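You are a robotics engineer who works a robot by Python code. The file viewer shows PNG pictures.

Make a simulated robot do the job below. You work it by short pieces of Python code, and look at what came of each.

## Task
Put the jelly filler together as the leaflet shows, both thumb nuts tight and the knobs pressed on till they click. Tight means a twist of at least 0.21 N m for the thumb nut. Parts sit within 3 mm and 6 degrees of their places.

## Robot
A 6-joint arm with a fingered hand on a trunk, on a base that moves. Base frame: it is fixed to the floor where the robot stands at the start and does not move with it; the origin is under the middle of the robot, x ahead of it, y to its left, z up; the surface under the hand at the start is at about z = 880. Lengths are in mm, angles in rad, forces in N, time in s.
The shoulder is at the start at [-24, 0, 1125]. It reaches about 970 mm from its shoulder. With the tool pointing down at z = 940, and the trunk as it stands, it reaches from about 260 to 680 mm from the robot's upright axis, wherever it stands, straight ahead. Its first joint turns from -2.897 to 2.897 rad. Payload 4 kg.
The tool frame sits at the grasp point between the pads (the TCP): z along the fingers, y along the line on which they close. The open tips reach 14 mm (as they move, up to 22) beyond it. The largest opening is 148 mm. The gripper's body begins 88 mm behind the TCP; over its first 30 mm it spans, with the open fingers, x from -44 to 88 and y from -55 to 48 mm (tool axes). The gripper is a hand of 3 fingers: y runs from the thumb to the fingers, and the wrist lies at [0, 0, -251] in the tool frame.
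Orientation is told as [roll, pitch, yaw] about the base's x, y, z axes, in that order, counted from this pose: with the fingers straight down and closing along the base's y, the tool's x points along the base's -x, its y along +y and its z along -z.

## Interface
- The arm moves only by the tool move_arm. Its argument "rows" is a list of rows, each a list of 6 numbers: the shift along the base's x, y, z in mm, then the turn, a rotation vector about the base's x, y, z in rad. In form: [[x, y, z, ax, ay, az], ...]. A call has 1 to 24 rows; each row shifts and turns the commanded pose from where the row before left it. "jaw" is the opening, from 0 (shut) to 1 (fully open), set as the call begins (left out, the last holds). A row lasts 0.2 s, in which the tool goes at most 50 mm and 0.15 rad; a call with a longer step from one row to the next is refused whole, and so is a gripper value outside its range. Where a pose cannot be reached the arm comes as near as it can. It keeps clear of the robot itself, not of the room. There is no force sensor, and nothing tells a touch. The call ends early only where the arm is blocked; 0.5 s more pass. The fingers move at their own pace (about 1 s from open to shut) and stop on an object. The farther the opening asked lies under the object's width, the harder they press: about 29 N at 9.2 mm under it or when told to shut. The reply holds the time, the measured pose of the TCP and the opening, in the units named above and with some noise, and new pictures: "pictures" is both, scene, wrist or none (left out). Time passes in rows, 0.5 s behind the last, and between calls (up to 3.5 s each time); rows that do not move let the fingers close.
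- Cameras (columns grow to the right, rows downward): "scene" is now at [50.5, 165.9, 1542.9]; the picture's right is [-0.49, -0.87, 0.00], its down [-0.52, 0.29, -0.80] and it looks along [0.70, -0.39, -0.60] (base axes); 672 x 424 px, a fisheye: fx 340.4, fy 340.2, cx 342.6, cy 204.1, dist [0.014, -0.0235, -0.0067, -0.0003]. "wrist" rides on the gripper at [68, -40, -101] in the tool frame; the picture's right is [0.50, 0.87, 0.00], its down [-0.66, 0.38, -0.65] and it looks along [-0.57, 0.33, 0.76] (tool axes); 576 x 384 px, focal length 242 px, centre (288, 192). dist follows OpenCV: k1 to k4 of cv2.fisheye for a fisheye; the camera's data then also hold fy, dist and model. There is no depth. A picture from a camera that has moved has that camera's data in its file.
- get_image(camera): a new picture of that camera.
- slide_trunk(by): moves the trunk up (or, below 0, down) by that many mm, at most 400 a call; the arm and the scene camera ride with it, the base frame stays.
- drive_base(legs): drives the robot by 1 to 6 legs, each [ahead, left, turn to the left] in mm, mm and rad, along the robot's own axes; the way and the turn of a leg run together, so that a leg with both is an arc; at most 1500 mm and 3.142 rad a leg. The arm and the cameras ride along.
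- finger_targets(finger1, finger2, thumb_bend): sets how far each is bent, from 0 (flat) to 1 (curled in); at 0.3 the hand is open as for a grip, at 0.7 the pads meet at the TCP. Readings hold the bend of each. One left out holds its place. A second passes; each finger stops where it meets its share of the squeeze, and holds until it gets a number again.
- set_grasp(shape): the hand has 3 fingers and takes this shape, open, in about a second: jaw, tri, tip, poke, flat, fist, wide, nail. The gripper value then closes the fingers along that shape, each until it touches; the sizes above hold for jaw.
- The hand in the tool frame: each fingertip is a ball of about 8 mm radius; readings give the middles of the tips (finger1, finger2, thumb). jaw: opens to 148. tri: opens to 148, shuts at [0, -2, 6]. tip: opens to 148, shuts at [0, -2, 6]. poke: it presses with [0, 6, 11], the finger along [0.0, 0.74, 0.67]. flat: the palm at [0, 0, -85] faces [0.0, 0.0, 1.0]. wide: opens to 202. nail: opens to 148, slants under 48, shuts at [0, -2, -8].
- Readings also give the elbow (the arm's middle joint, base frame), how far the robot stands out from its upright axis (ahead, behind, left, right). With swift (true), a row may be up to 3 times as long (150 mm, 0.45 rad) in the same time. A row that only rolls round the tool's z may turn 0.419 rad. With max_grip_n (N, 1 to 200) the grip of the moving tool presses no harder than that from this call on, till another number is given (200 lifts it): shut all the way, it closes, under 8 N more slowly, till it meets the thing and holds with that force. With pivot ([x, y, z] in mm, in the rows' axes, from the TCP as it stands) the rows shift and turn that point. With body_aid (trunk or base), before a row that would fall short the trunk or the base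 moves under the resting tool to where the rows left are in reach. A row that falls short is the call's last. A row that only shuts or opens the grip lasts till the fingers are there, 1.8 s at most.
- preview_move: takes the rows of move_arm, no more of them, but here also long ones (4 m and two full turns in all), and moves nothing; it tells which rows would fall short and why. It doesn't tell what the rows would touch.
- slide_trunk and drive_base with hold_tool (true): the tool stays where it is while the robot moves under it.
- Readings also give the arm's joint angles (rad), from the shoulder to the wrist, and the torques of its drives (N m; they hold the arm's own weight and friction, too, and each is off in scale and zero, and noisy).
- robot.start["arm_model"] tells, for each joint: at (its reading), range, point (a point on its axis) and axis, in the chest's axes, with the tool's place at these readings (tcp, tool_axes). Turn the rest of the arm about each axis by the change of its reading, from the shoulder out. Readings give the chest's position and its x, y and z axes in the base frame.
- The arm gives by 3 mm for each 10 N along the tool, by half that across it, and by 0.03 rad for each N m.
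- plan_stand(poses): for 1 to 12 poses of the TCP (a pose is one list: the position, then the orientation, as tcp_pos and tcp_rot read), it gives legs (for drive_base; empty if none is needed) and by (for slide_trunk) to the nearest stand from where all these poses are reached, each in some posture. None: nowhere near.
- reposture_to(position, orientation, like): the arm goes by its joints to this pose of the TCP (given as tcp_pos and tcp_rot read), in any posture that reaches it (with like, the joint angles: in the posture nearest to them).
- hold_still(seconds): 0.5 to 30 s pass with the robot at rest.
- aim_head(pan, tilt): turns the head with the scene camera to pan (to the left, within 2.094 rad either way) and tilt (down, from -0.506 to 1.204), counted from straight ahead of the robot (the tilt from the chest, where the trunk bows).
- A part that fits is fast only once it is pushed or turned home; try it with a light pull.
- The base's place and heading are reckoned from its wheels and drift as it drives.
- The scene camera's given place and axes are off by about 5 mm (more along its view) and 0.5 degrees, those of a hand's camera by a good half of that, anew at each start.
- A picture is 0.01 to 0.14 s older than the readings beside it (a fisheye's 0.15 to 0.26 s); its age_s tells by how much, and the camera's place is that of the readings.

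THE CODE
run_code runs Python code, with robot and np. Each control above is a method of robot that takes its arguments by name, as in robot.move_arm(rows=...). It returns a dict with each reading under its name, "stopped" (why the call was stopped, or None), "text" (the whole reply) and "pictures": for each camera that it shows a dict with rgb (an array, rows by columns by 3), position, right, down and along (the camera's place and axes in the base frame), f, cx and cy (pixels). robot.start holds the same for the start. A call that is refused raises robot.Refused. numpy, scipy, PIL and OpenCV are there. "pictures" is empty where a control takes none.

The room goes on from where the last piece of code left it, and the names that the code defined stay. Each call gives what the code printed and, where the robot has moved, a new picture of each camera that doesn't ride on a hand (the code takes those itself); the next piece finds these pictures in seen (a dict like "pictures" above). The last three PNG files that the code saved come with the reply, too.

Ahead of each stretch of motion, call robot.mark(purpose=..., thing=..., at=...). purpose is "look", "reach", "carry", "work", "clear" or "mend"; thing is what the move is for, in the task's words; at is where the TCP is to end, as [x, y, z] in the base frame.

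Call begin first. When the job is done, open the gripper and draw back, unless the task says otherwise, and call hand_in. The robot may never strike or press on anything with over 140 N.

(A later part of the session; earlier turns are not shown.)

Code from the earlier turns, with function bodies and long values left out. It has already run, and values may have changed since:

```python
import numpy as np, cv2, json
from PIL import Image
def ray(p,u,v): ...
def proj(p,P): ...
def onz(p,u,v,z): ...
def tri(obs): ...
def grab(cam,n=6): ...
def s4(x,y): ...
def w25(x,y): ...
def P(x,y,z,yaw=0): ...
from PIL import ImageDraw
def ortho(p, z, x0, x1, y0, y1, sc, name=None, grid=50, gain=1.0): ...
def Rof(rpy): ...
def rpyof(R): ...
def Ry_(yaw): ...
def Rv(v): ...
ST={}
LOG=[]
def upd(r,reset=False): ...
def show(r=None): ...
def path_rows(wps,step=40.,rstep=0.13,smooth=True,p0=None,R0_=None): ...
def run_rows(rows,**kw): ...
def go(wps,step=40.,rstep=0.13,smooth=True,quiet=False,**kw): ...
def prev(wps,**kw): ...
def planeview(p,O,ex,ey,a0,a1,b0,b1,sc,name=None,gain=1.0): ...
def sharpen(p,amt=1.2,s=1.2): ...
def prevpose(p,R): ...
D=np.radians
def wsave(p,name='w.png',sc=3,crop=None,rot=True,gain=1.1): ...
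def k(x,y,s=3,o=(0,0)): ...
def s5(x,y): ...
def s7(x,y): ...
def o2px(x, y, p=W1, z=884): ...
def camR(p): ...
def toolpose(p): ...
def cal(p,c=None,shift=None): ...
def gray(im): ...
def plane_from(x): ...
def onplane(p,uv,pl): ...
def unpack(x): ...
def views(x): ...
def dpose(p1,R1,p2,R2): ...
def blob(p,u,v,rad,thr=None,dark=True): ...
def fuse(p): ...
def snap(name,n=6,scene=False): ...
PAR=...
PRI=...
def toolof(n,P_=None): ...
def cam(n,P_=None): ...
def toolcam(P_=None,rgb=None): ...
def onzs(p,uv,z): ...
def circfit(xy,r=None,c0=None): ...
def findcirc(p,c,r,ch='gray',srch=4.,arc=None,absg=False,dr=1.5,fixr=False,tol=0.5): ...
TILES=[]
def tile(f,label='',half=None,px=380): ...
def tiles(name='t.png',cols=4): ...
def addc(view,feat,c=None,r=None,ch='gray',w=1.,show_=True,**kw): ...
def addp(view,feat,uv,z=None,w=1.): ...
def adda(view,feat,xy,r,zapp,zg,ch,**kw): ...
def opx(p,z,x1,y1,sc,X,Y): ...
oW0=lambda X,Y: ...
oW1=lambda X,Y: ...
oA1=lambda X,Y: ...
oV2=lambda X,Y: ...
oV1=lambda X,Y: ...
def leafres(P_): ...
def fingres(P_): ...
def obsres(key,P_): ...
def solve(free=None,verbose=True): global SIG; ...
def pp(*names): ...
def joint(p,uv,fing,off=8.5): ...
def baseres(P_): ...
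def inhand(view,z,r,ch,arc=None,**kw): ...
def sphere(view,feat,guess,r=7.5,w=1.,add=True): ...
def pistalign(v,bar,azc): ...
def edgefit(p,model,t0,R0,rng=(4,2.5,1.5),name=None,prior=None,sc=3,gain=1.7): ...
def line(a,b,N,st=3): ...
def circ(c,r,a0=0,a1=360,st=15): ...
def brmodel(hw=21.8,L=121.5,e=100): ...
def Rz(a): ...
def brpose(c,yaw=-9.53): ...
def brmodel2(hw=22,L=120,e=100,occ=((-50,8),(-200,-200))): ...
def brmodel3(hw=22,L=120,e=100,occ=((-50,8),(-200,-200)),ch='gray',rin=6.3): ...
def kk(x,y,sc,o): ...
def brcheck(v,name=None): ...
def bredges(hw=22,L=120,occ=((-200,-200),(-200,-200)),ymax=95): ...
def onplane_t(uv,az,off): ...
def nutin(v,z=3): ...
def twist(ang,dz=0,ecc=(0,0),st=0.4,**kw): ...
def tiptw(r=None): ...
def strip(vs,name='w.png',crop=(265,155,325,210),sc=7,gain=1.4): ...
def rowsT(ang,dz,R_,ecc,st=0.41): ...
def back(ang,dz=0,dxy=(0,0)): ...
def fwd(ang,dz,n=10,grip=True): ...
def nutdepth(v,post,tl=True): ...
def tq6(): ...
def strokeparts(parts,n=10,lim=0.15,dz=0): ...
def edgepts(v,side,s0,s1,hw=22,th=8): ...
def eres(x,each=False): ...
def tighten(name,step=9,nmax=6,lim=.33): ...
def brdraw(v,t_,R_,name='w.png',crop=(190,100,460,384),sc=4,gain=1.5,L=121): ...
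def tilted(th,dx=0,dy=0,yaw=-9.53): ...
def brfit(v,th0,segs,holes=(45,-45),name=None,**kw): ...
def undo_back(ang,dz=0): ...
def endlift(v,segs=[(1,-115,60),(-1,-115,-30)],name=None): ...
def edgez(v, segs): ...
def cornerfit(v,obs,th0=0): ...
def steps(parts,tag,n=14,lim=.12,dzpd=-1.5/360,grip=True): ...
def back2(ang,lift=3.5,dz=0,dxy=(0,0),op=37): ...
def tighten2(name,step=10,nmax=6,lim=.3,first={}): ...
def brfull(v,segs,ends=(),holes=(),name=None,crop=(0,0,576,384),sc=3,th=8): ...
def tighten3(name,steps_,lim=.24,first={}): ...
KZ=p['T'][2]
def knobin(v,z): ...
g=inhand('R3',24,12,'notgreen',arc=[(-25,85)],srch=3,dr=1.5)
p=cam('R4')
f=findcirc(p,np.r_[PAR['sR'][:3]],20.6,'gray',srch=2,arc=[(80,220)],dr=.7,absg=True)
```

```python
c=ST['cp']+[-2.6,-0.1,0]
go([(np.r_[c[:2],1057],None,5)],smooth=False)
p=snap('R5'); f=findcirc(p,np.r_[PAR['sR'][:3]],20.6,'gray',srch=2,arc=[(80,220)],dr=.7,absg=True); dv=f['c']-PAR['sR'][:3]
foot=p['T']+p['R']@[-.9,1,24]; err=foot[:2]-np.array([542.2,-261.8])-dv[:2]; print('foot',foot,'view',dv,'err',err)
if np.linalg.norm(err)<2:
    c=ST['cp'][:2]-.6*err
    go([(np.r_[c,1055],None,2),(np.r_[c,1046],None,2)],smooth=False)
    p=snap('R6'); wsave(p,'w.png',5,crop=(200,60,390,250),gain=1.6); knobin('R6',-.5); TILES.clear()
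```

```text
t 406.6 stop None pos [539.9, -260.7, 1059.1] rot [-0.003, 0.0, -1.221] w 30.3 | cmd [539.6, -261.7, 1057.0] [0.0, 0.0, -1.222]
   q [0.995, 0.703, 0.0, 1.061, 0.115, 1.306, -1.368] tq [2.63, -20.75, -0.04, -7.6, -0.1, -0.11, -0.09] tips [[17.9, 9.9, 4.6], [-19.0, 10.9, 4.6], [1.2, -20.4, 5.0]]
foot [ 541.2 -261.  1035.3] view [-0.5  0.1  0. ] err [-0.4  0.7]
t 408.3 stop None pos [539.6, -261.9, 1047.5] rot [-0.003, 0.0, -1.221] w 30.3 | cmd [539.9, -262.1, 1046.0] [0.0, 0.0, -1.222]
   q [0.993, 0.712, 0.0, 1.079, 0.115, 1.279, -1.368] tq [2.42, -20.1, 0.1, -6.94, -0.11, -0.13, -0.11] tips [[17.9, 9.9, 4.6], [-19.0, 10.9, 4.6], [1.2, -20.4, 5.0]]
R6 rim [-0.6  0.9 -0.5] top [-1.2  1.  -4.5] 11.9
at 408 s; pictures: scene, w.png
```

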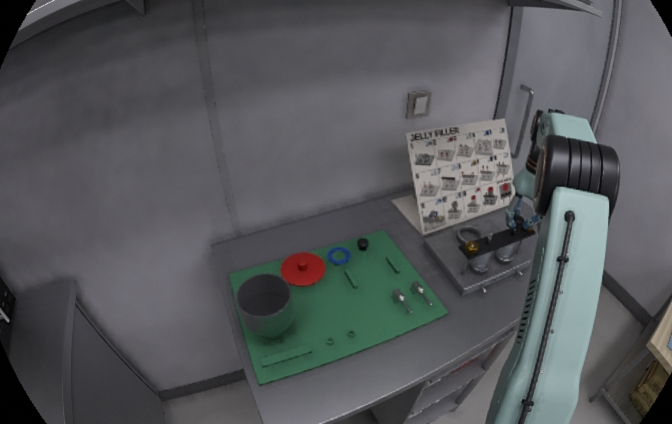

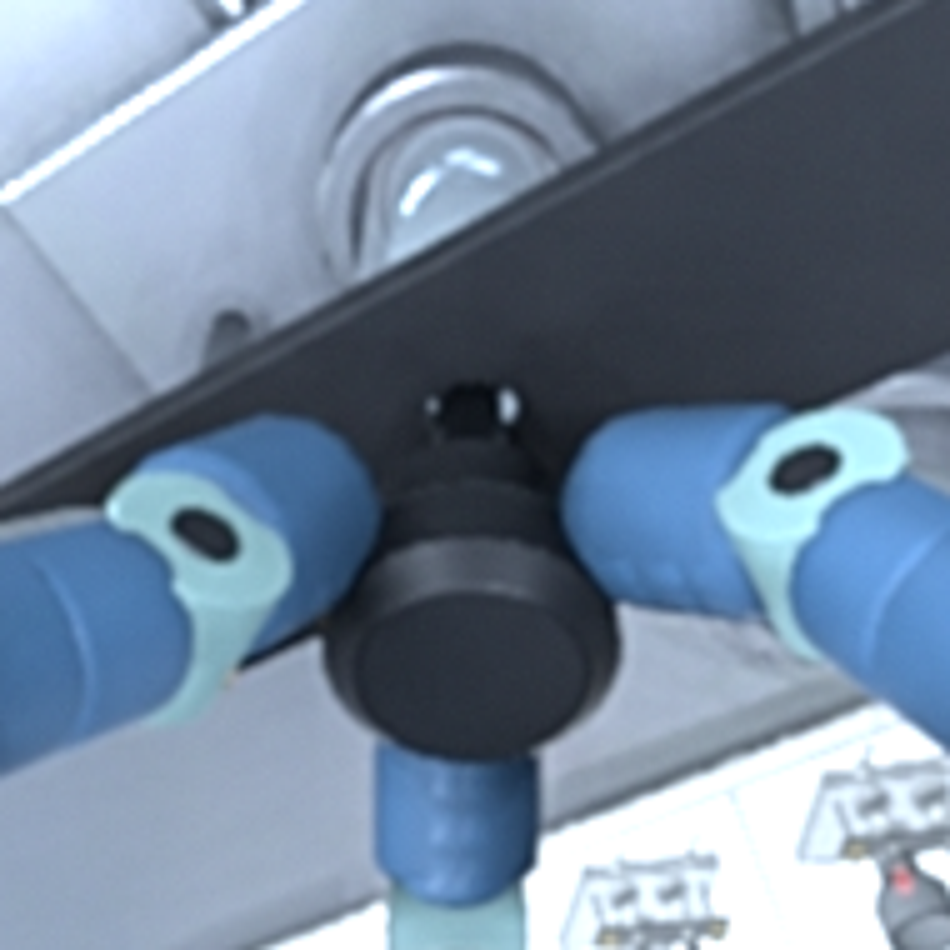

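```python
robot.mark(purpose='work',thing='knob on the right piston rod',at=[541,-262,1025])
def press(zs,tag,fmax=8,st=2):
    for i,z in enumerate(zs):
        go([(np.r_[ST['cp'][:2],z],None,st)],smooth=False,quiet=True); r=ST['r']; p=snap('%s_%d'%(tag,i),n=3)
        print(i,'cmd',z,'act',p['T'].round(1),'lag',round(p['T'][2]-z,1),'tq',r['joint torques'],'tipz',[t_[2] for t_ in r['fingertips']],'tw',tiptw()[0])
        if p['T'][2]-z>fmax or abs(tiptw()[0]).max()>12: break
    return i
i=press([1041,1036,1031,1026],'R7',fmax=5.5,st=2.5)
strip(['R6']+['R7_%d'%j for j in range(i+1)],crop=(255,70,335,225),sc=4,gain=1.7)
```

```text
0 cmd 1041 act [ 539.9 -261.  1045.2] lag 4.2 tq [1.81, -18.82, -0.09, -5.75, -0.09, 0.05, -0.06] tipz [4.6, 4.6, 5.0] tw [-1.1  0.2  3.4]
1 cmd 1036 act [ 539.7 -260.9 1044.5] lag 8.5 tq [1.45, -13.45, -0.06, -2.79, -0.1, 0.1, -0.1] tipz [4.6, 3.5, 3.4] tw [-1.1  0.4 -2.9]
at 410 s; pictures: scene, w.png
```

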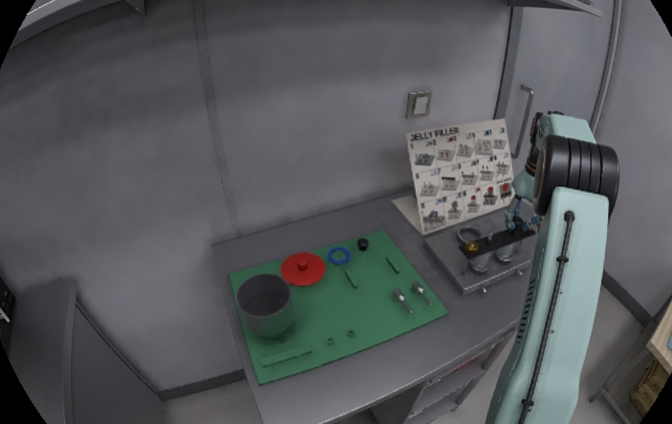

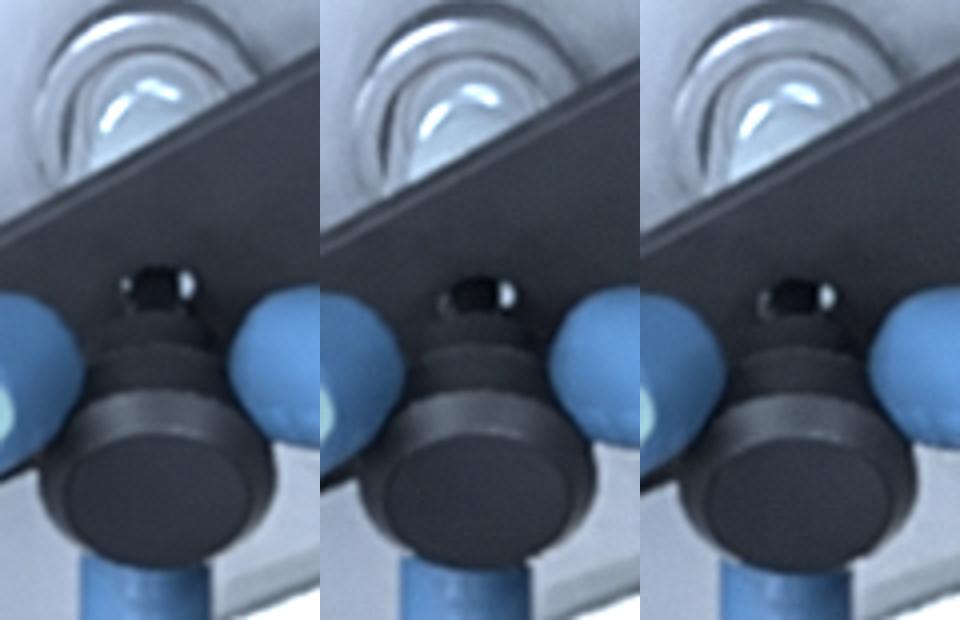

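```python
i=press([1033,1030],'R8',fmax=16,st=1.5)
def knobz(v,rod):
    p=cam(v); c=rod; az=np.degrees(np.arctan2(*(p['position'][:2]-c)[::-1]))
    f=findcirc(p,np.r_[c,p['T'][2]+4.8],11.9,'gray',srch=3,absg=True,fixr=True)
    d=f['c']-p['position']; h=d[:2]/np.linalg.norm(d[:2]); s=((c-p['position'][:2])@h)/(d[:2]@h); t_=p['R'].T@(f['c']-p['T'])
    print(v,'T',p['T'].round(2).tolist(),'top in tool',t_.round(2).tolist(),'top z if on axis',(p['position']+s*d)[2].round(2))
for v in ['R5','R6','R7_0','R7_1']+['R8_%d'%j for j in range(i+1)]: knobz(v,np.array([541.3,-261.8]))
strip(['R7_0','R7_1']+['R8_%d'%j for j in range(i+1)],crop=(255,70,335,225),sc=4,gain=1.7)
```

```text
0 cmd 1033 act [ 539.7 -260.8 1044.2] lag 11.2 tq [1.01, -10.46, -0.06, -1.79, -0.02, 0.17, -0.06] tipz [4.6, 3.5, 4.7] tw [-1.1  0.4  0.3]
1 cmd 1030 act [ 540.6 -260.7 1043.6] lag 13.6 tq [0.53, -7.42, -0.53, 0.28, -0.1, 0.18, -0.04] tipz [3.5, 3.5, 4.7] tw [-0.3  0.4  0.3]
R5 T [540.02, -260.48, 1059.29] top in tool [-1.1, 0.73, -4.8] top z if on axis 1063.53
R6 T [540.4, -261.44, 1048.42] top in tool [-1.03, 0.86, -4.8] top z if on axis 1053.66
R7_0 T [539.94, -261.04, 1045.17] top in tool [-1.14, 0.99, -4.8] top z if on axis 1049.91
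R7_1 T [539.71, -260.87, 1044.53] top in tool [-1.68, 1.29, -4.79] top z if on axis 1049.62
R8_0 T [539.73, -260.75, 1044.21] top in tool [-1.94, 1.56, -4.79] top z if on axis 1049.62
R8_1 T [540.57, -260.66, 1043.57] top in tool [-2.64, 1.94, -4.77] top z if on axis 1050.43
at 411 s; pictures: scene, w.png
```

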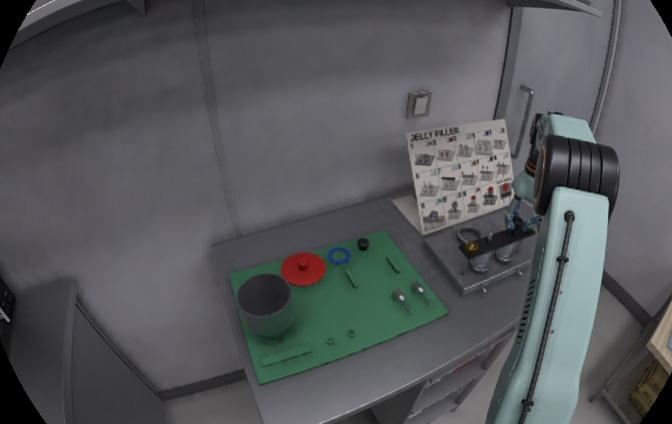

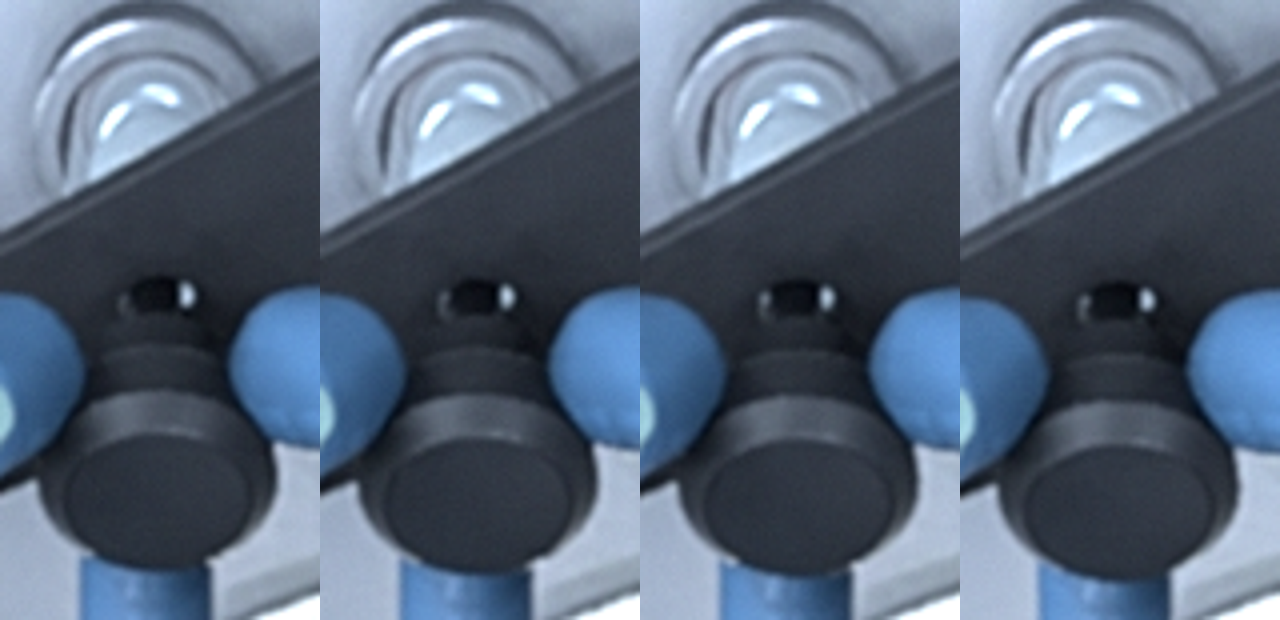

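```python
go([(np.r_[ST['cp'][:2],1044],None,5),(np.r_[ST['cp'][:2],1060],None,5)],smooth=False)
p=snap('R9'); strip(['R5','R9'],crop=(255,70,335,225),sc=6,gain=1.7)
```

```text
t 412.9 stop None pos [540.4, -261.7, 1062.7] rot [-0.001, 0.0, -1.222] w 31.1 | cmd [539.9, -262.1, 1060.0] [0.0, 0.0, -1.222]
   q [0.997, 0.705, 0.0, 1.051, 0.115, 1.314, -1.367] tq [2.38, -20.71, 0.14, -8.02, -0.19, 0.1, 0.0] tips [[16.8, 9.6, 3.5], [-18.3, 10.4, 3.5], [0.1, -19.1, 4.7]]
at 413 s; pictures: scene, w.png
```

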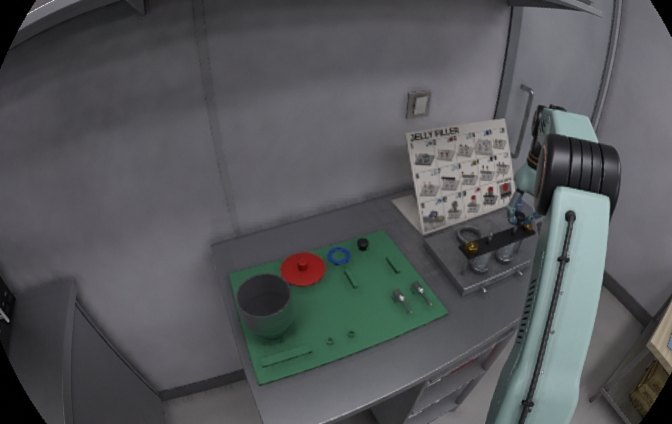

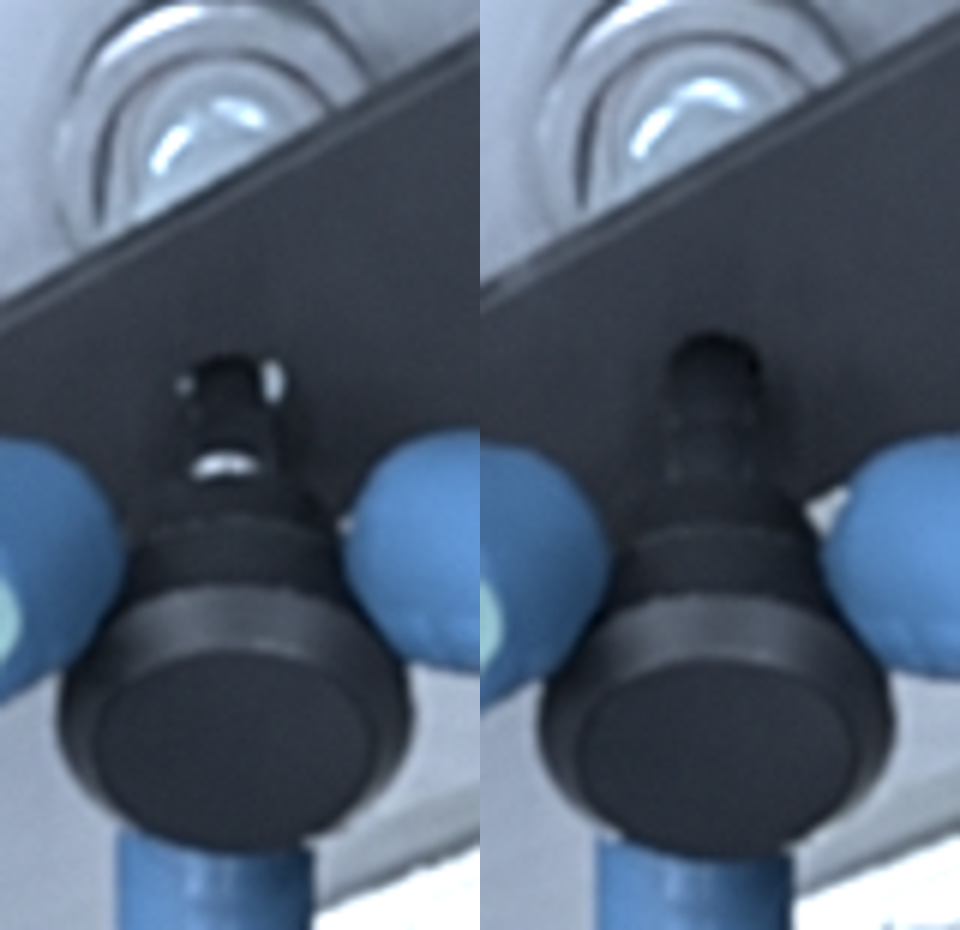

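```python
i=press([1063,1066],'R10',fmax=30,st=1.5)
strip(['R9','R10_0','R10_1'],crop=(255,70,335,225),sc=5,gain=1.7)
```

```text
0 cmd 1063 act [ 540.2 -261.6 1066.4] lag 3.4 tq [2.2, -21.06, -0.1, -8.18, -0.17, 0.01, -0.03] tipz [3.5, 3.5, 4.7] tw [-0.3  0.4  0.3]
1 cmd 1066 act [ 540.9 -261.4 1066.5] lag 0.5 tq [2.72, -24.9, -0.22, -10.24, -0.16, -0.28, -0.01] tipz [5.4, 3.5, 3.7] tw [-1.7  0.4  1.2]
at 414 s; pictures: scene, w.png
```

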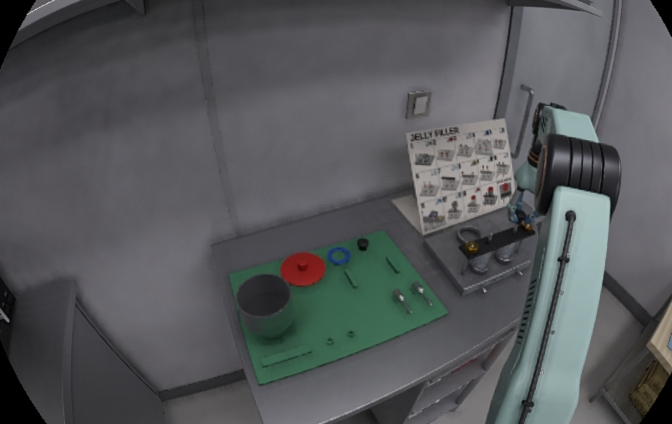

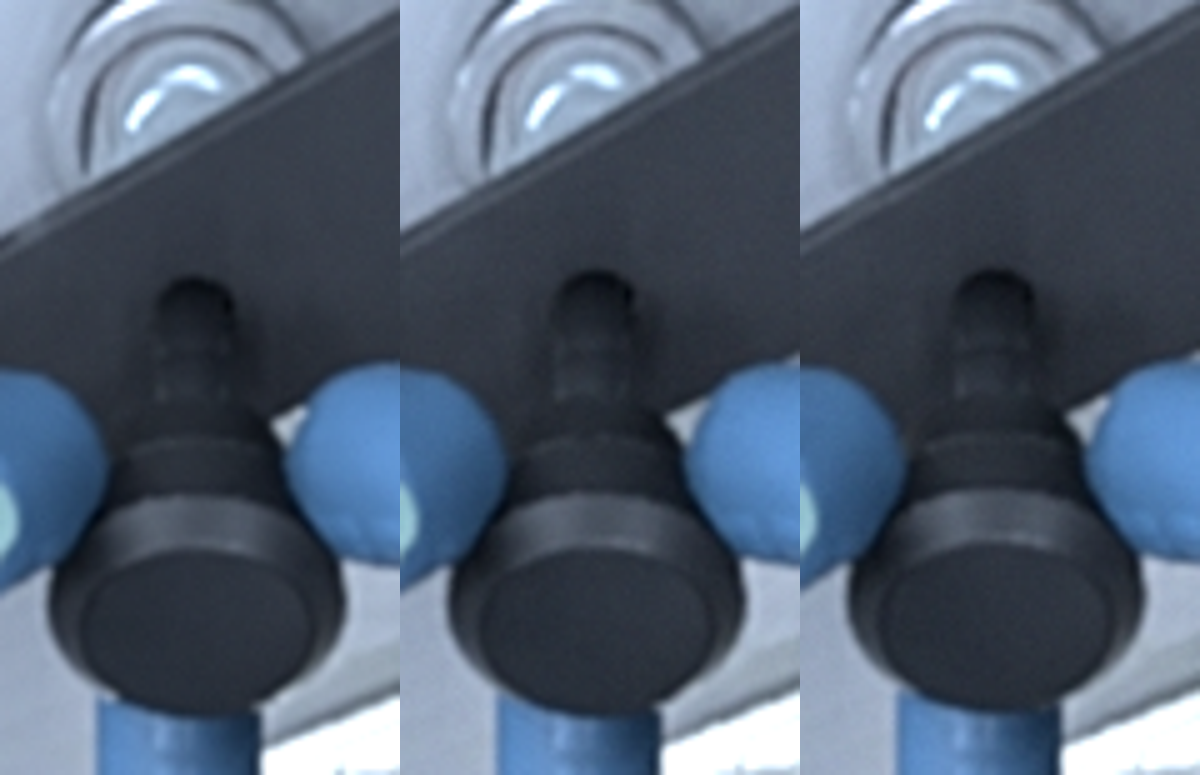

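```python
go([(np.r_[ST['cp'][:2],1046],None,10),(np.r_[ST['cp'][:2],1039.5],None,3.5)],smooth=False)
robot.mark(purpose='clear',thing='knob on the right piston rod',at=[545,-250,1080])
run_rows([[0.]*6],jaw=48/148)
robot.mark(purpose='reach',thing='second knob',at=[796.5,35,914])
go([([541,-261,1068],None,28),([575,-215,1085],Ry_(D(-78))),([765,10,1010],Ry_(D(-126))),([796.5,35,958],Ry_(D(-130)),30)],rstep=.148)
p=snap('S1'); wsave(p,'w.png',2,gain=1.4)
f=findcirc(p,[796.5,35,914],15.7,'notgreen',srch=4,arc=[(170,350)],fixr=True); tile(f,'knob2'); print(f['c'],f['r'],p['T']); tiles()
for l in LOG:
    if l.get('shape') not in('tri','fingers'): print(l['time_s'],l['shape'],l['gripper_width'],l['fingertips'],l['tcp_pos'])
```

```text
t 415.3 stop None pos [539.9, -260.9, 1044.1] rot [0.0, -0.001, -1.22] w 30.7 | cmd [539.9, -262.1, 1039.5] [0.0, 0.0, -1.222]
   q [0.991, 0.714, 0.0, 1.087, 0.115, 1.267, -1.368] tq [2.19, -17.06, 0.07, -5.48, -0.05, 0.02, -0.08] tips [[18.2, 9.8, 5.4], [-18.3, 10.4, 3.5], [0.4, -19.8, 3.7]]
t 419.8 stop None pos [796.6, 36.1, 958.6] rot [-0.002, 0.0, -2.269] w 47.7 | cmd [796.5, 35.0, 958.0] [0.0, 0.0, -2.269]
   q [0.353, 0.827, 0.0, 1.019, 0.049, 1.171, 0.332] tq [1.13, -22.46, -0.19, -7.2, 0.03, -0.16, -0.06] tips [[27.3, 16.0, 5.7], [-27.8, 15.8, 6.3], [0.0, -31.5, 5.8]]
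[796.4  37.9 914. ] 15.7 [796.5  36.2 959.6]
2.3 jaw 147.9 [[71.2, 41.0, 6.5], [-71.4, 41.7, 5.6], [-0.7, -81.8, 6.0]] [531.9, 266.9, 1176.8]
6.4 jaw 7.7 [[9.8, 5.0, 5.8], [-10.5, 5.6, 5.8], [-0.9, -12.3, 5.5]] [754.7, -345.9, 1048.1]
7.4 jaw 137.9 [[69.9, 40.1, 6.2], [-70.0, 41.2, 5.4], [-0.4, -80.8, 6.2]] [708.9, -344.0, 1054.7]
10.0 jaw 147.9 [[71.7, 41.3, 6.3], [-70.6, 40.5, 5.8], [0.2, -83.2, 5.2]] [580.3, -185.2, 1064.4]
12.1 jaw 147.9 [[71.7, 41.3, 6.3], [-70.6, 40.5, 5.8], [0.2, -83.2, 5.2]] [634.0, -77.0, 1065.4]
14.4 jaw 62.3 [[34.0, 18.3, 5.9], [-32.7, 18.6, 5.9], [0.0, -38.6, 6.7]] [645.3, 167.9, 998.4]
15.3 nail 140.3 [[69.9, 40.4, 5.5], [-69.3, 40.2, 5.8], [0.1, -81.3, 7.2]] [645.4, 167.6, 998.7]
17.4 nail 48.8 [[24.4, 14.8, -8.2], [-25.3, 13.8, -8.8], [0.4, -33.2, -2.2]] [642.7, 161.6, 924.1]
18.7 nail 48.5 [[26.9, 14.2, -8.8], [-27.6, 14.7, -7.8], [-0.6, -32.4, -8.6]] [645.5, 161.2, 891.7]
19.5 nail 48.4 [[27.0, 15.5, -7.6], [-27.3, 16.4, -8.7], [-0.6, -32.4, -8.6]] [642.4, 161.9, 888.4]
20.3 nail 48.4 [[26.7, 16.3, -9.3], [-26.9, 15.9, -8.6], [-0.6, -32.4, -8.6]] [642.3, 162.2, 888.1]
21.0 nail 37.0 [[22.2, 13.1, -8.8], [-21.7, 12.0, -8.9], [0.3, -24.5, -9.1]] [643.2, 161.9, 889.2]
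22.5 nail 31.2 [[19.8, 11.8, -9.5], [-19.3, 10.6, -9.4], [0.5, -23.2, -9.0]] [640.9, 160.8, 918.6]
26.6 nail 31.1 [[19.8, 11.8, -9.5], [-19.3, 10.6, -9.4], [0.5, -23.2, -9.0]] [542.0, -261.9, 989.8]
28.1 nail 30.5 [[18.5, 11.2, -8.4], [-19.3, 11.1, -7.7], [0.5, -23.2, -9.0]] [541.7, -260.9, 929.8]
29.4 nail 48.5 [[28.2, 15.7, -7.8], [-27.5, 16.8, -7.7], [-0.1, -32.0, -7.8]] [541.6, -260.9, 929.8]
30.6 nail 48.8 [[28.2, 15.7, -7.8], [-27.6, 15.7, -7.7], [0.0, -31.0, -8.2]] [541.6, -261.0, 998.6]
34.7 nail 48.8 [[28.2, 15.7, -7.8], [-27.6, 15.7, -7.7], [0.0, -31.0, -8.2]] [850.8, 346.6, 1029.6]
36.1 nail 48.8 [[28.2, 15.7, -7.8], [-27.6, 15.7, -7.7], [0.0, -31.0, -8.2]] [854.1, 347.4, 901.9]
37.2 nail 49.0 [[27.9, 16.3, -8.9], [-27.0, 15.7, -9.5], [0.5, -31.2, -7.9]] [853.2, 348.2, 889.8]
38.3 nail 33.3 [[21.5, 12.0, -9.3], [-19.9, 11.6, -8.3], [-0.2, -24.6, -9.6]] [853.1, 348.2, 889.7]
40.0 nail 31.1 [[20.7, 11.2, -8.7], [-20.6, 10.2, -9.0], [0.5, -23.0, -9.1]] [853.6, 346.6, 926.0]
44.6 nail 30.8 [[20.7, 11.2, -8.7], [-20.6, 10.2, -9.0], [0.5, -23.0, -9.1]] [556.5, -172.5, 930.4]
45.6 nail 48.6 [[26.8, 15.4, -8.0], [-26.6, 15.8, -9.0], [-0.4, -32.0, -8.3]] [556.4, -172.5, 930.6]
46.8 nail 48.6 [[26.8, 15.9, -7.4], [-27.7, 16.2, -8.5], [-0.4, -32.0, -8.3]] [555.7, -172.4, 1040.2]
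at 420 s; pictures: scene, w.png, t.png
```

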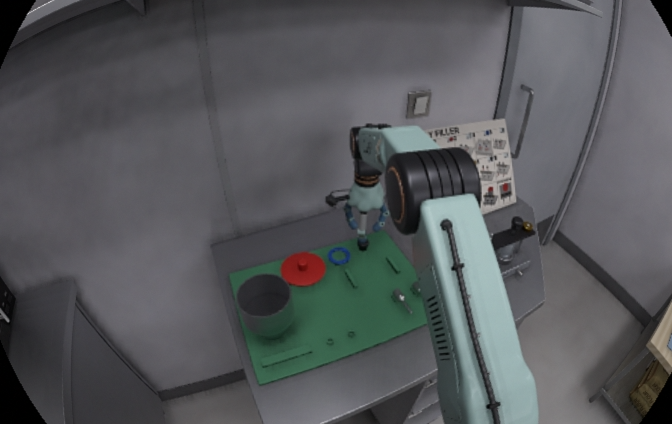

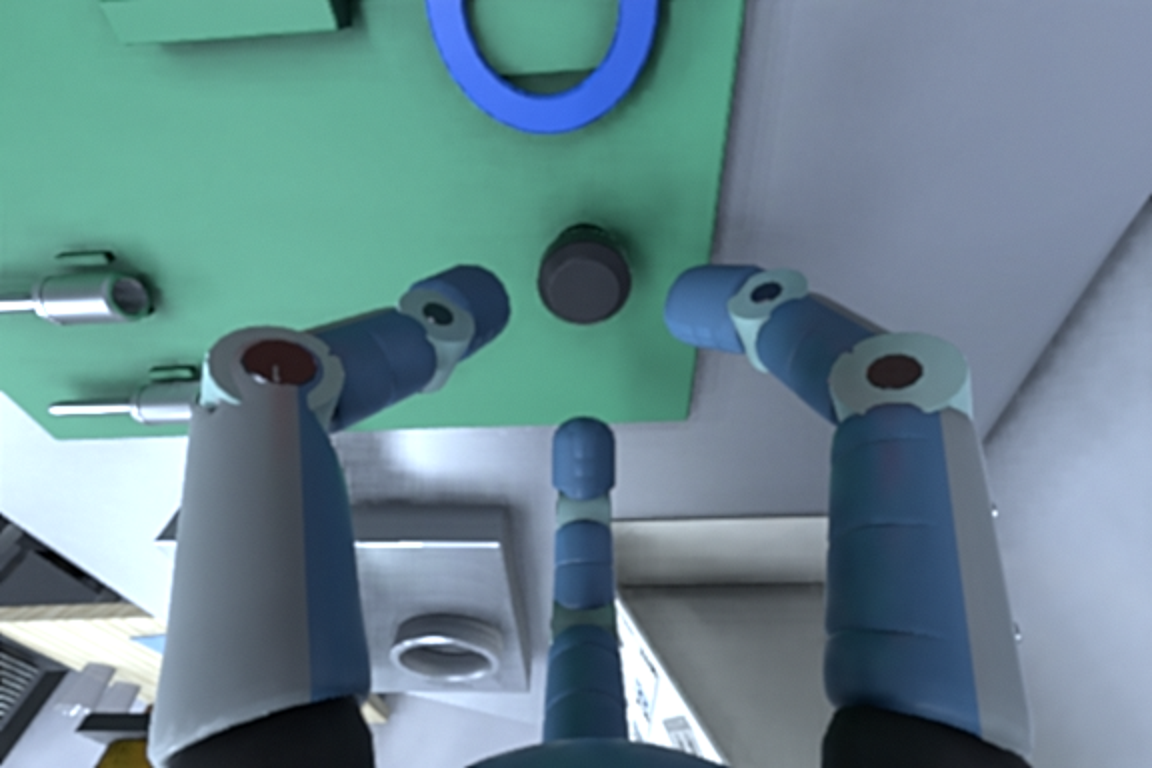

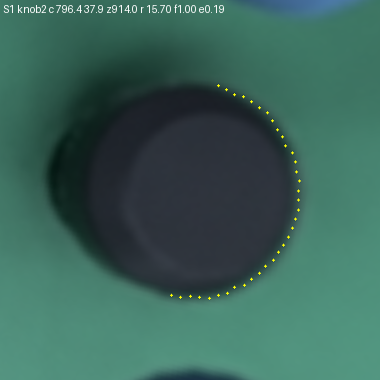

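```python
go([([796.2,36.8,926],None,20),([796.2,36.8,912.8],None,7)],smooth=False)
go([(ST['cp'],None)],smooth=False,jaw=24/148); p=snap('S2'); print(p['T'])
robot.mark(purpose='carry',thing='second knob onto the left piston rod',at=[557,-173,1045])
go([(ST['cp']+[0,0,12],None,6),([775,15,990],None,35),([640,-110,1075],None),([570,-162,1079],None),([556.8,-173.6,1069],None,14)])
p=snap('S3'); wsave(p,'w.png',5,crop=(200,60,390,250),gain=1.6)
for v in('S2','S3'):
    f=inhand(v,-.5,15.7,'dark',arc=[(-112,-50),(110,172)],srch=3,absg=True,dr=1); print('rim',f['tool'].round(2),f['r'].round(2),f['toolr'].round(2))
    g=inhand(v,-4.8,11.9,'gray',srch=3,absg=True,fixr=True); print('top',g['tool'].round(2))
g=inhand('S2',24,12,'notgreen',arc=[(-25,85)],srch=3,dr=1.5); print('foot',g['tool'].round(2),g['r']); tiles()
f=findcirc(p,np.r_[PAR['rodL2'][:2],1020.8],4.9,'gray',srch=2,arc=[(-20,180)],dr=.5); print('shoulder',f['c'],f['r'],p['T'])
```

```text
t 421.1 stop None pos [796.1, 36.8, 915.8] rot [-0.002, 0.0, -2.269] w 47.7 | cmd [796.2, 36.8, 912.8] [0.0, 0.0, -2.269]
   q [0.349, 0.88, 0.0, 1.056, 0.052, 1.084, 0.33] tq [0.94, -23.43, -0.25, -6.91, -0.03, -0.15, -0.06] tips [[27.3, 16.0, 5.7], [-27.8, 15.8, 6.3], [0.0, -31.5, 5.8]]
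t 422.4 stop None pos [796.2, 36.8, 915.9] rot [0.0, 0.0, -2.269] w 28.0 | cmd [796.2, 36.8, 912.8] [0.0, 0.0, -2.269]
   q [0.349, 0.878, 0.0, 1.056, 0.052, 1.084, 0.33] tq [0.97, -23.36, -0.31, -7.21, -0.06, -0.03, -0.03] tips [[18.1, 10.1, 5.4], [-18.9, 10.5, 4.9], [-0.7, -19.6, 4.9]]
[796.7  36.8 916.5]
t 426.1 stop None pos [557.4, -174.2, 1071.9] rot [0.0, 0.002, -2.269] w 27.6 | cmd [556.8, -173.6, 1069.0] [0.0, 0.0, -2.269]
   q [0.887, 0.504, 0.0, 1.36, 0.112, 1.196, -0.225] tq [1.28, -17.55, -0.13, -7.58, -0.2, -0.06, -0.04] tips [[17.1, 10.8, 4.5], [-20.2, 9.5, 5.3], [-0.7, -19.6, 4.9]]
rim [ 0.4  0.  -0.5] 15.36 [-1.1  1.   1.6]
top [-0.  -0.  -4.8]
rim [-0.1  0.  -0.5] 15.37 [-1.6  0.9  1.6]
top [-0.1 -0.2 -4.8]
foot [-0.5  0.9 24. ] 11.565998282517574
shoulder [ 557.7 -174.  1020.8] 5.274378978211847 [ 557.2 -173.5 1072.1]
at 426 s; pictures: scene, w.png, t.png
```

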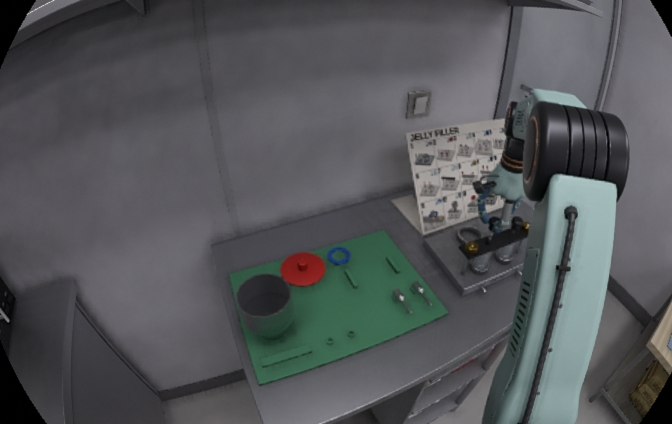

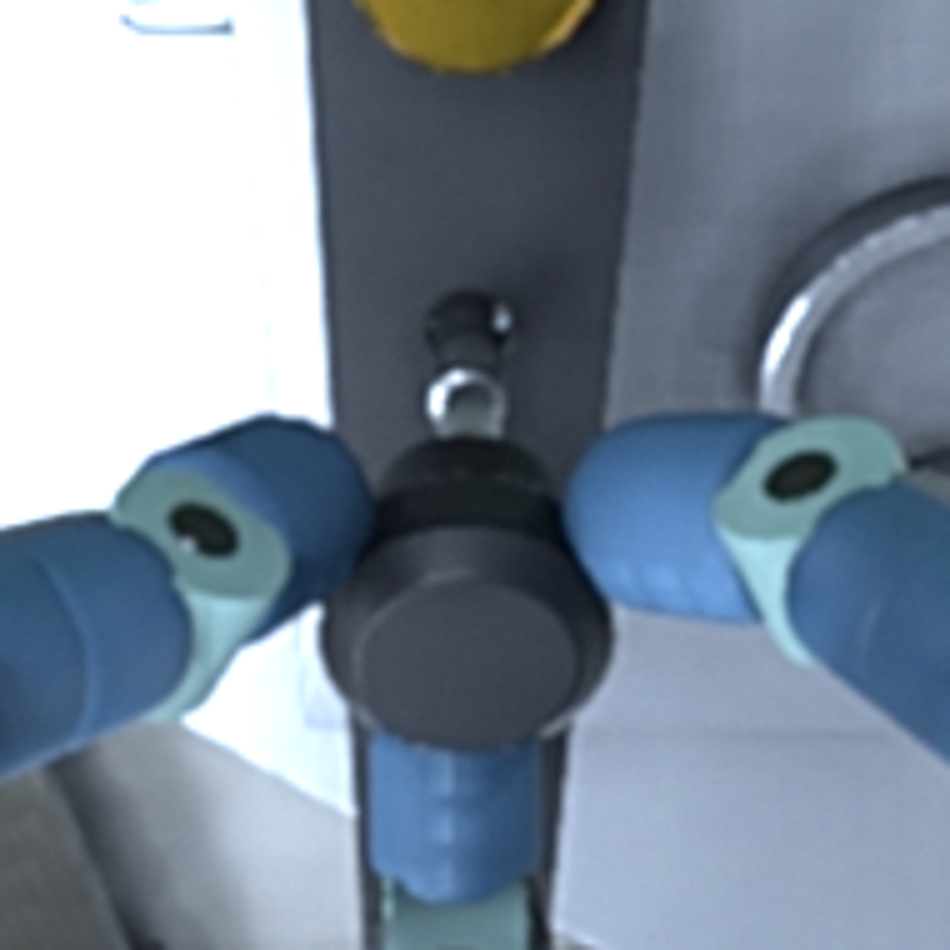

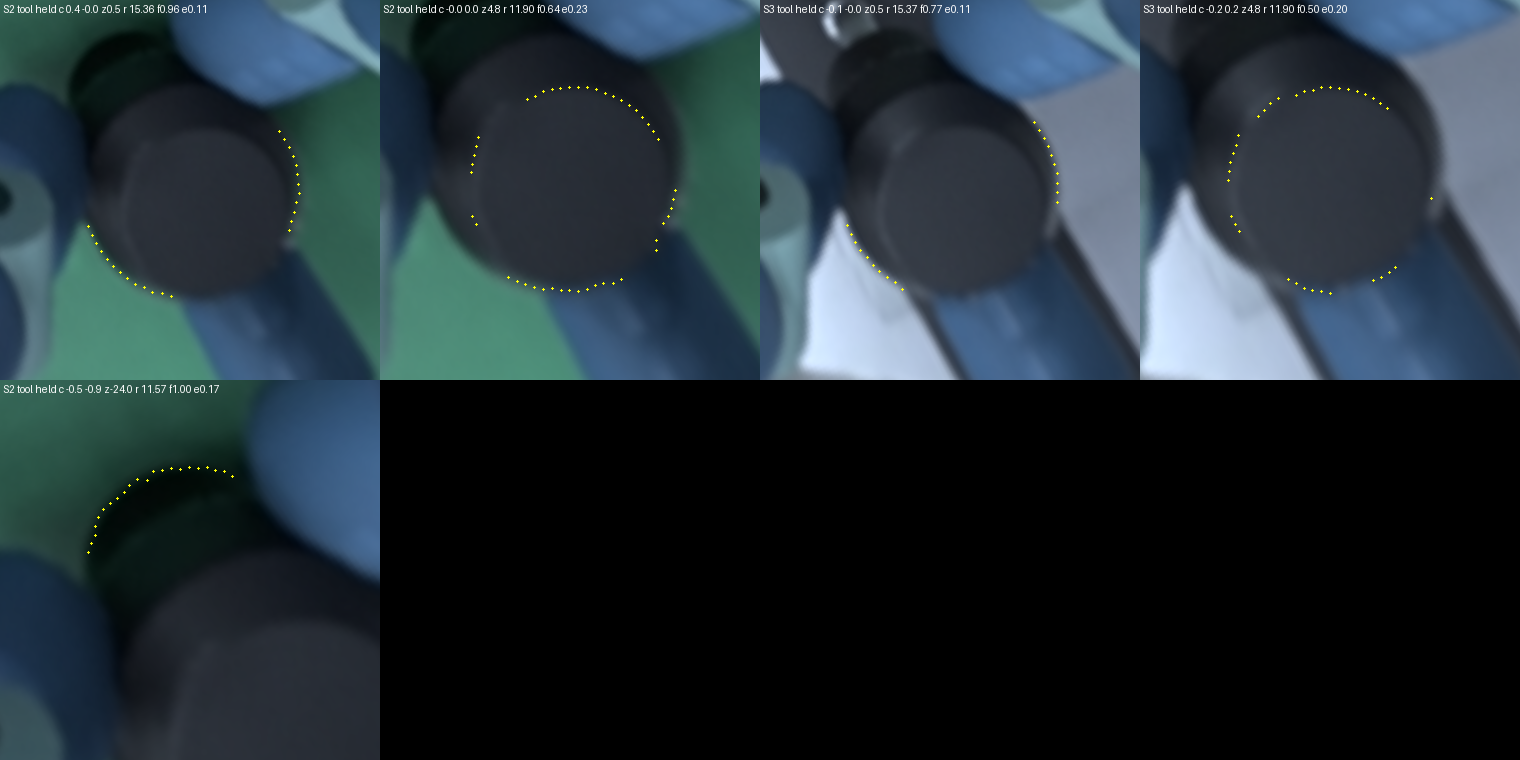

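```python
c=ST['cp']+[0.2,0.9,0]
go([(np.r_[c[:2],1058],None,5),(np.r_[c[:2],1048],None,2)],smooth=False)
p=snap('S4'); print(p['T'])
if p['T'][2]<1052:
    robot.mark(purpose='work',thing='second knob on the left piston rod',at=[557,-173,1046])
    i=press([1043,1038,1033],'S5',fmax=16,st=1.7)
    vs=['S4']+['S5_%d'%j for j in range(i+1)]
    for v in vs: knobz(v,np.array([557.,-173.7]))
    strip(vs,crop=(255,70,335,225),sc=4,gain=1.7)
```

```text
t 428.1 stop None pos [556.6, -172.5, 1051.3] rot [-0.002, 0.0, -2.269] w 28.3 | cmd [557.0, -172.7, 1048.0] [0.0, 0.0, -2.269]
   q [0.881, 0.522, 0.0, 1.395, 0.113, 1.143, -0.223] tq [1.53, -17.83, -0.31, -6.97, -0.05, -0.11, -0.07] tips [[18.6, 9.8, 4.6], [-20.1, 11.3, 4.7], [-0.7, -19.6, 4.9]]
[ 557.3 -171.7 1050.9]
0 cmd 1043 act [ 557.7 -171.7 1045.5] lag 2.5 tq [1.38, -16.42, -0.33, -6.66, 0.03, -0.03, 0.0] tipz [4.6, 4.7, 4.9] tw [-2.2  0.7 -2. ]
1 cmd 1038 act [ 558.  -171.7 1045.5] lag 7.5 tq [1.07, -10.16, -0.3, -3.28, 0.02, -0.04, -0.05] tipz [4.6, 3.8, 4.9] tw [-2.2  0.3 -2. ]
2 cmd 1033 act [ 557.8 -172.6 1044.8] lag 11.8 tq [0.07, -6.19, 0.0, 0.01, 0.08, -0.22, -0.04] tipz [4.3, 3.8, 4.9] tw [ 1.2  0.3 -2. ]
S4 T [557.31, -171.7, 1050.87] top in tool [0.16, -0.12, -4.8] top z if on axis 1053.16
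S5_0 T [557.73, -171.68, 1045.49] top in tool [-0.12, 0.05, -4.8] top z if on axis 1048.05
S5_1 T [557.97, -171.71, 1045.52] top in tool [-0.89, 0.44, -4.8] top z if on axis 1049.07
S5_2 T [557.81, -172.56, 1044.78] top in tool [-1.47, 1.16, -4.79] top z if on axis 1050.24
at 431 s; pictures: scene, w.png
```

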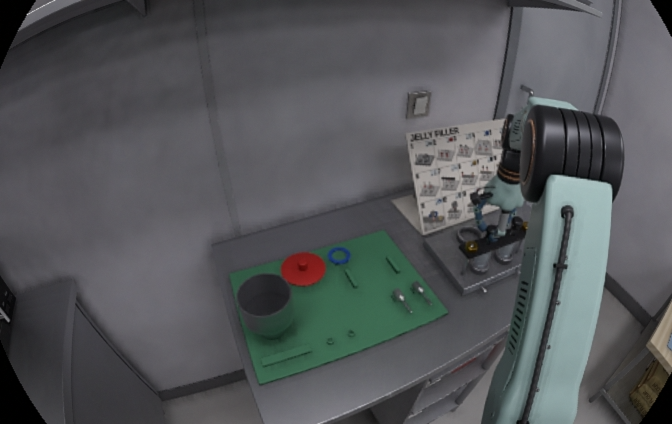

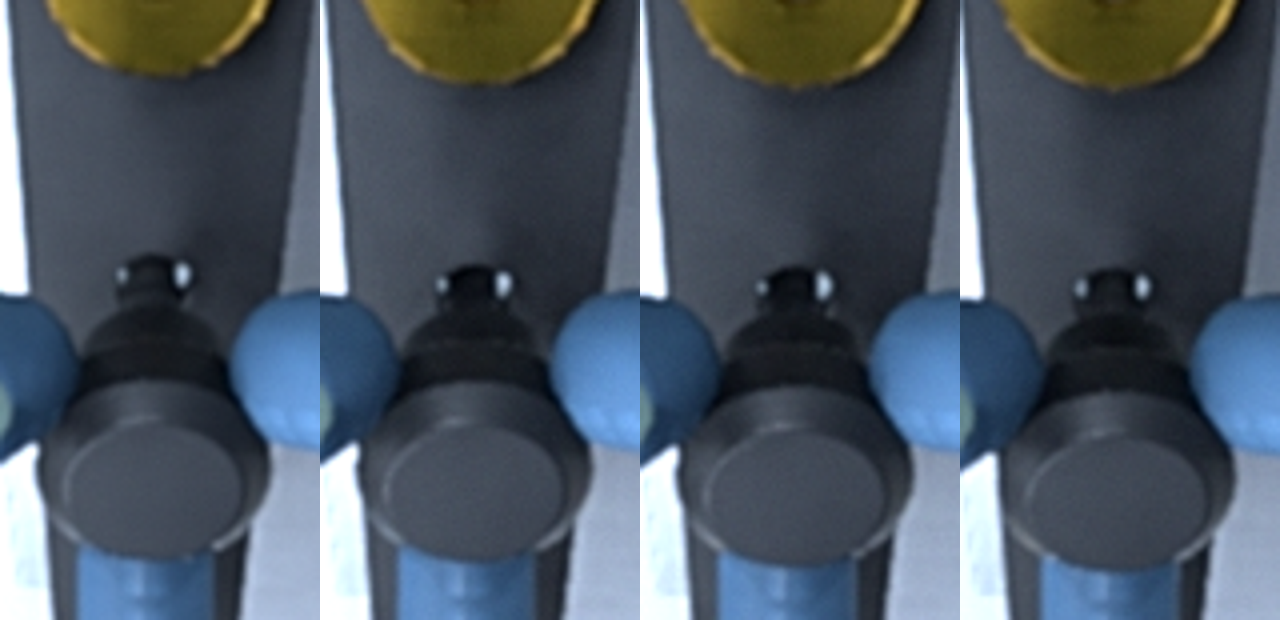

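```python
go([(np.r_[ST['cp'][:2],1045],None,6),(np.r_[ST['cp'][:2],1063],None,6),(np.r_[ST['cp'][:2],1067],None,1.5)],smooth=False)
p=snap('S6'); print(p['T']); strip(['S3','S6'],crop=(255,70,335,225),sc=6,gain=1.7)
```

```text
t 433.0 stop None pos [558.3, -172.2, 1067.2] rot [-0.002, 0.0, -2.269] w 28.9 | cmd [557.0, -172.7, 1067.0] [0.0, 0.0, -2.269]
   q [0.883, 0.508, 0.0, 1.368, 0.11, 1.185, -0.222] tq [1.95, -19.08, -0.18, -8.7, 0.03, 0.06, -0.05] tips [[18.0, 9.8, 5.8], [-19.3, 11.0, 3.8], [-0.7, -19.6, 4.9]]
[ 557.6 -171.8 1067.5]
at 433 s; pictures: scene, w.png
```

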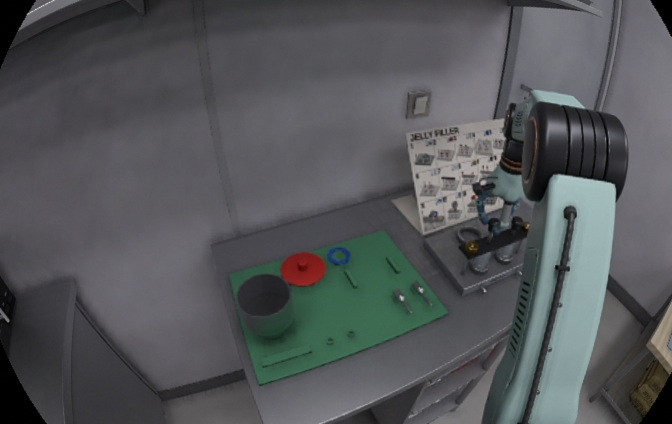

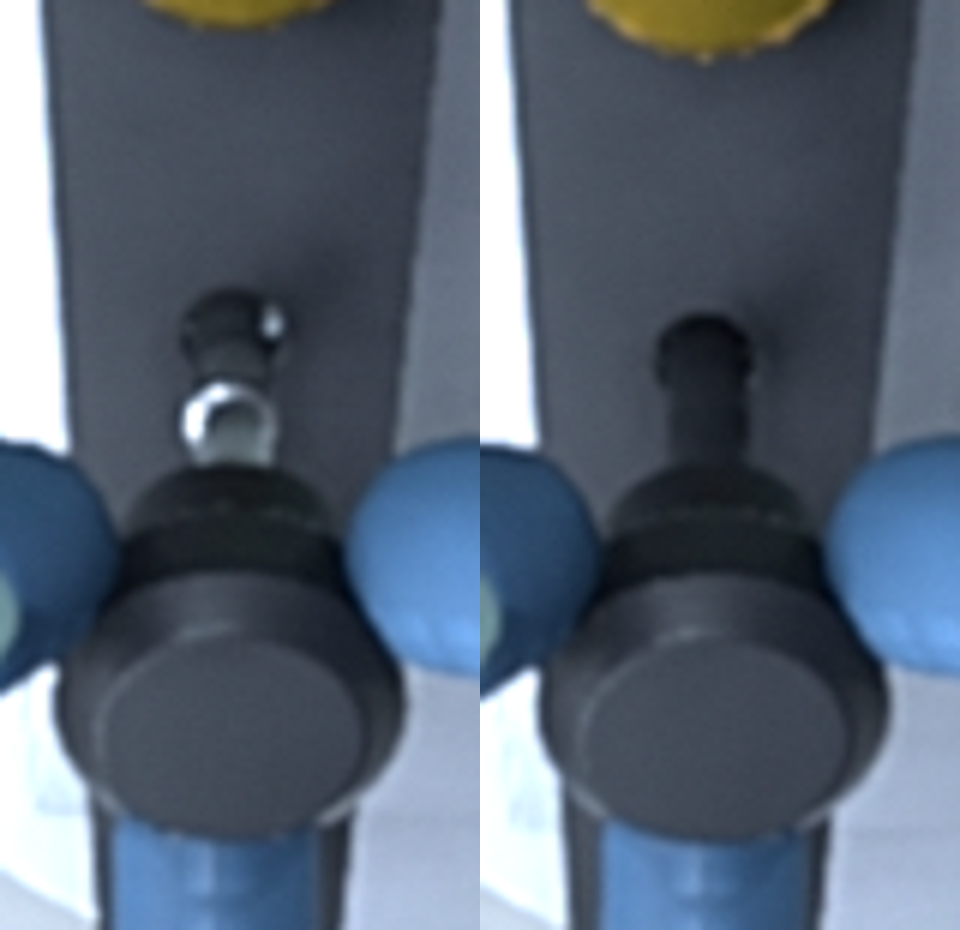

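```python
go([(np.r_[ST['cp'][:2],1047],None,10),(np.r_[ST['cp'][:2],1041],None,3.5)],smooth=False)
robot.mark(purpose='clear',thing='second knob',at=[557,-172,1082])
run_rows([[0.]*6,[0,0,14,0,0,0],[0,0,24,0,0,0]],jaw=48/148); show(); p=snap('S7')
def montage(ims,cols,name):
    w=max(i.width for i in ims); h=max(i.height for i in ims); big=Image.new('RGB',(w*cols,h*((len(ims)+cols-1)//cols)))
    for i,im in enumerate(ims): big.paste(im,((i%cols)*w,(i//cols)*h))
    big.save(name)
def lab(im,s): ImageDraw.Draw(im).text((30,14),s,fill=(255,60,60)); return im
vs=['N1','N2','N5','P1','S1','L1']
montage([lab(ortho(cam(v),899,535,640,-25,80,5,grid=10,gain=1.2),v+str(cam(v)['position'].round(0))) for v in vs],3,'o.png')
wsave(cam('N2'),'w.png',7,crop=(0,50,150,220),gain=1.1)
```

```text
t 434.1 stop None pos [557.8, -171.5, 1046.6] rot [0.002, 0.0, -2.268] w 28.7 | cmd [557.0, -172.7, 1041.0] [0.0, 0.0, -2.269]
   q [0.88, 0.525, 0.0, 1.403, 0.113, 1.129, -0.225] tq [1.31, -13.95, -0.48, -5.32, -0.16, -0.13, -0.03] tips [[18.0, 9.8, 5.8], [-19.3, 11.0, 3.8], [-0.7, -19.6, 4.9]]
t 435.8 stop None pos [557.0, -172.3, 1080.9] rot [0.0, 0.0, -2.269] w 50.6 | cmd [557.0, -172.7, 1079.0] [0.0, 0.0, -2.269]
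   q [0.887, 0.496, 0.0, 1.347, 0.11, 1.215, -0.22] tq [1.64, -17.24, -0.15, -7.69, -0.05, -0.02, -0.01] tips [[27.2, 15.6, 5.0], [-27.5, 15.8, 5.7], [0.7, -31.9, 5.5]]
at 436 s; pictures: scene, o.png, w.png
```

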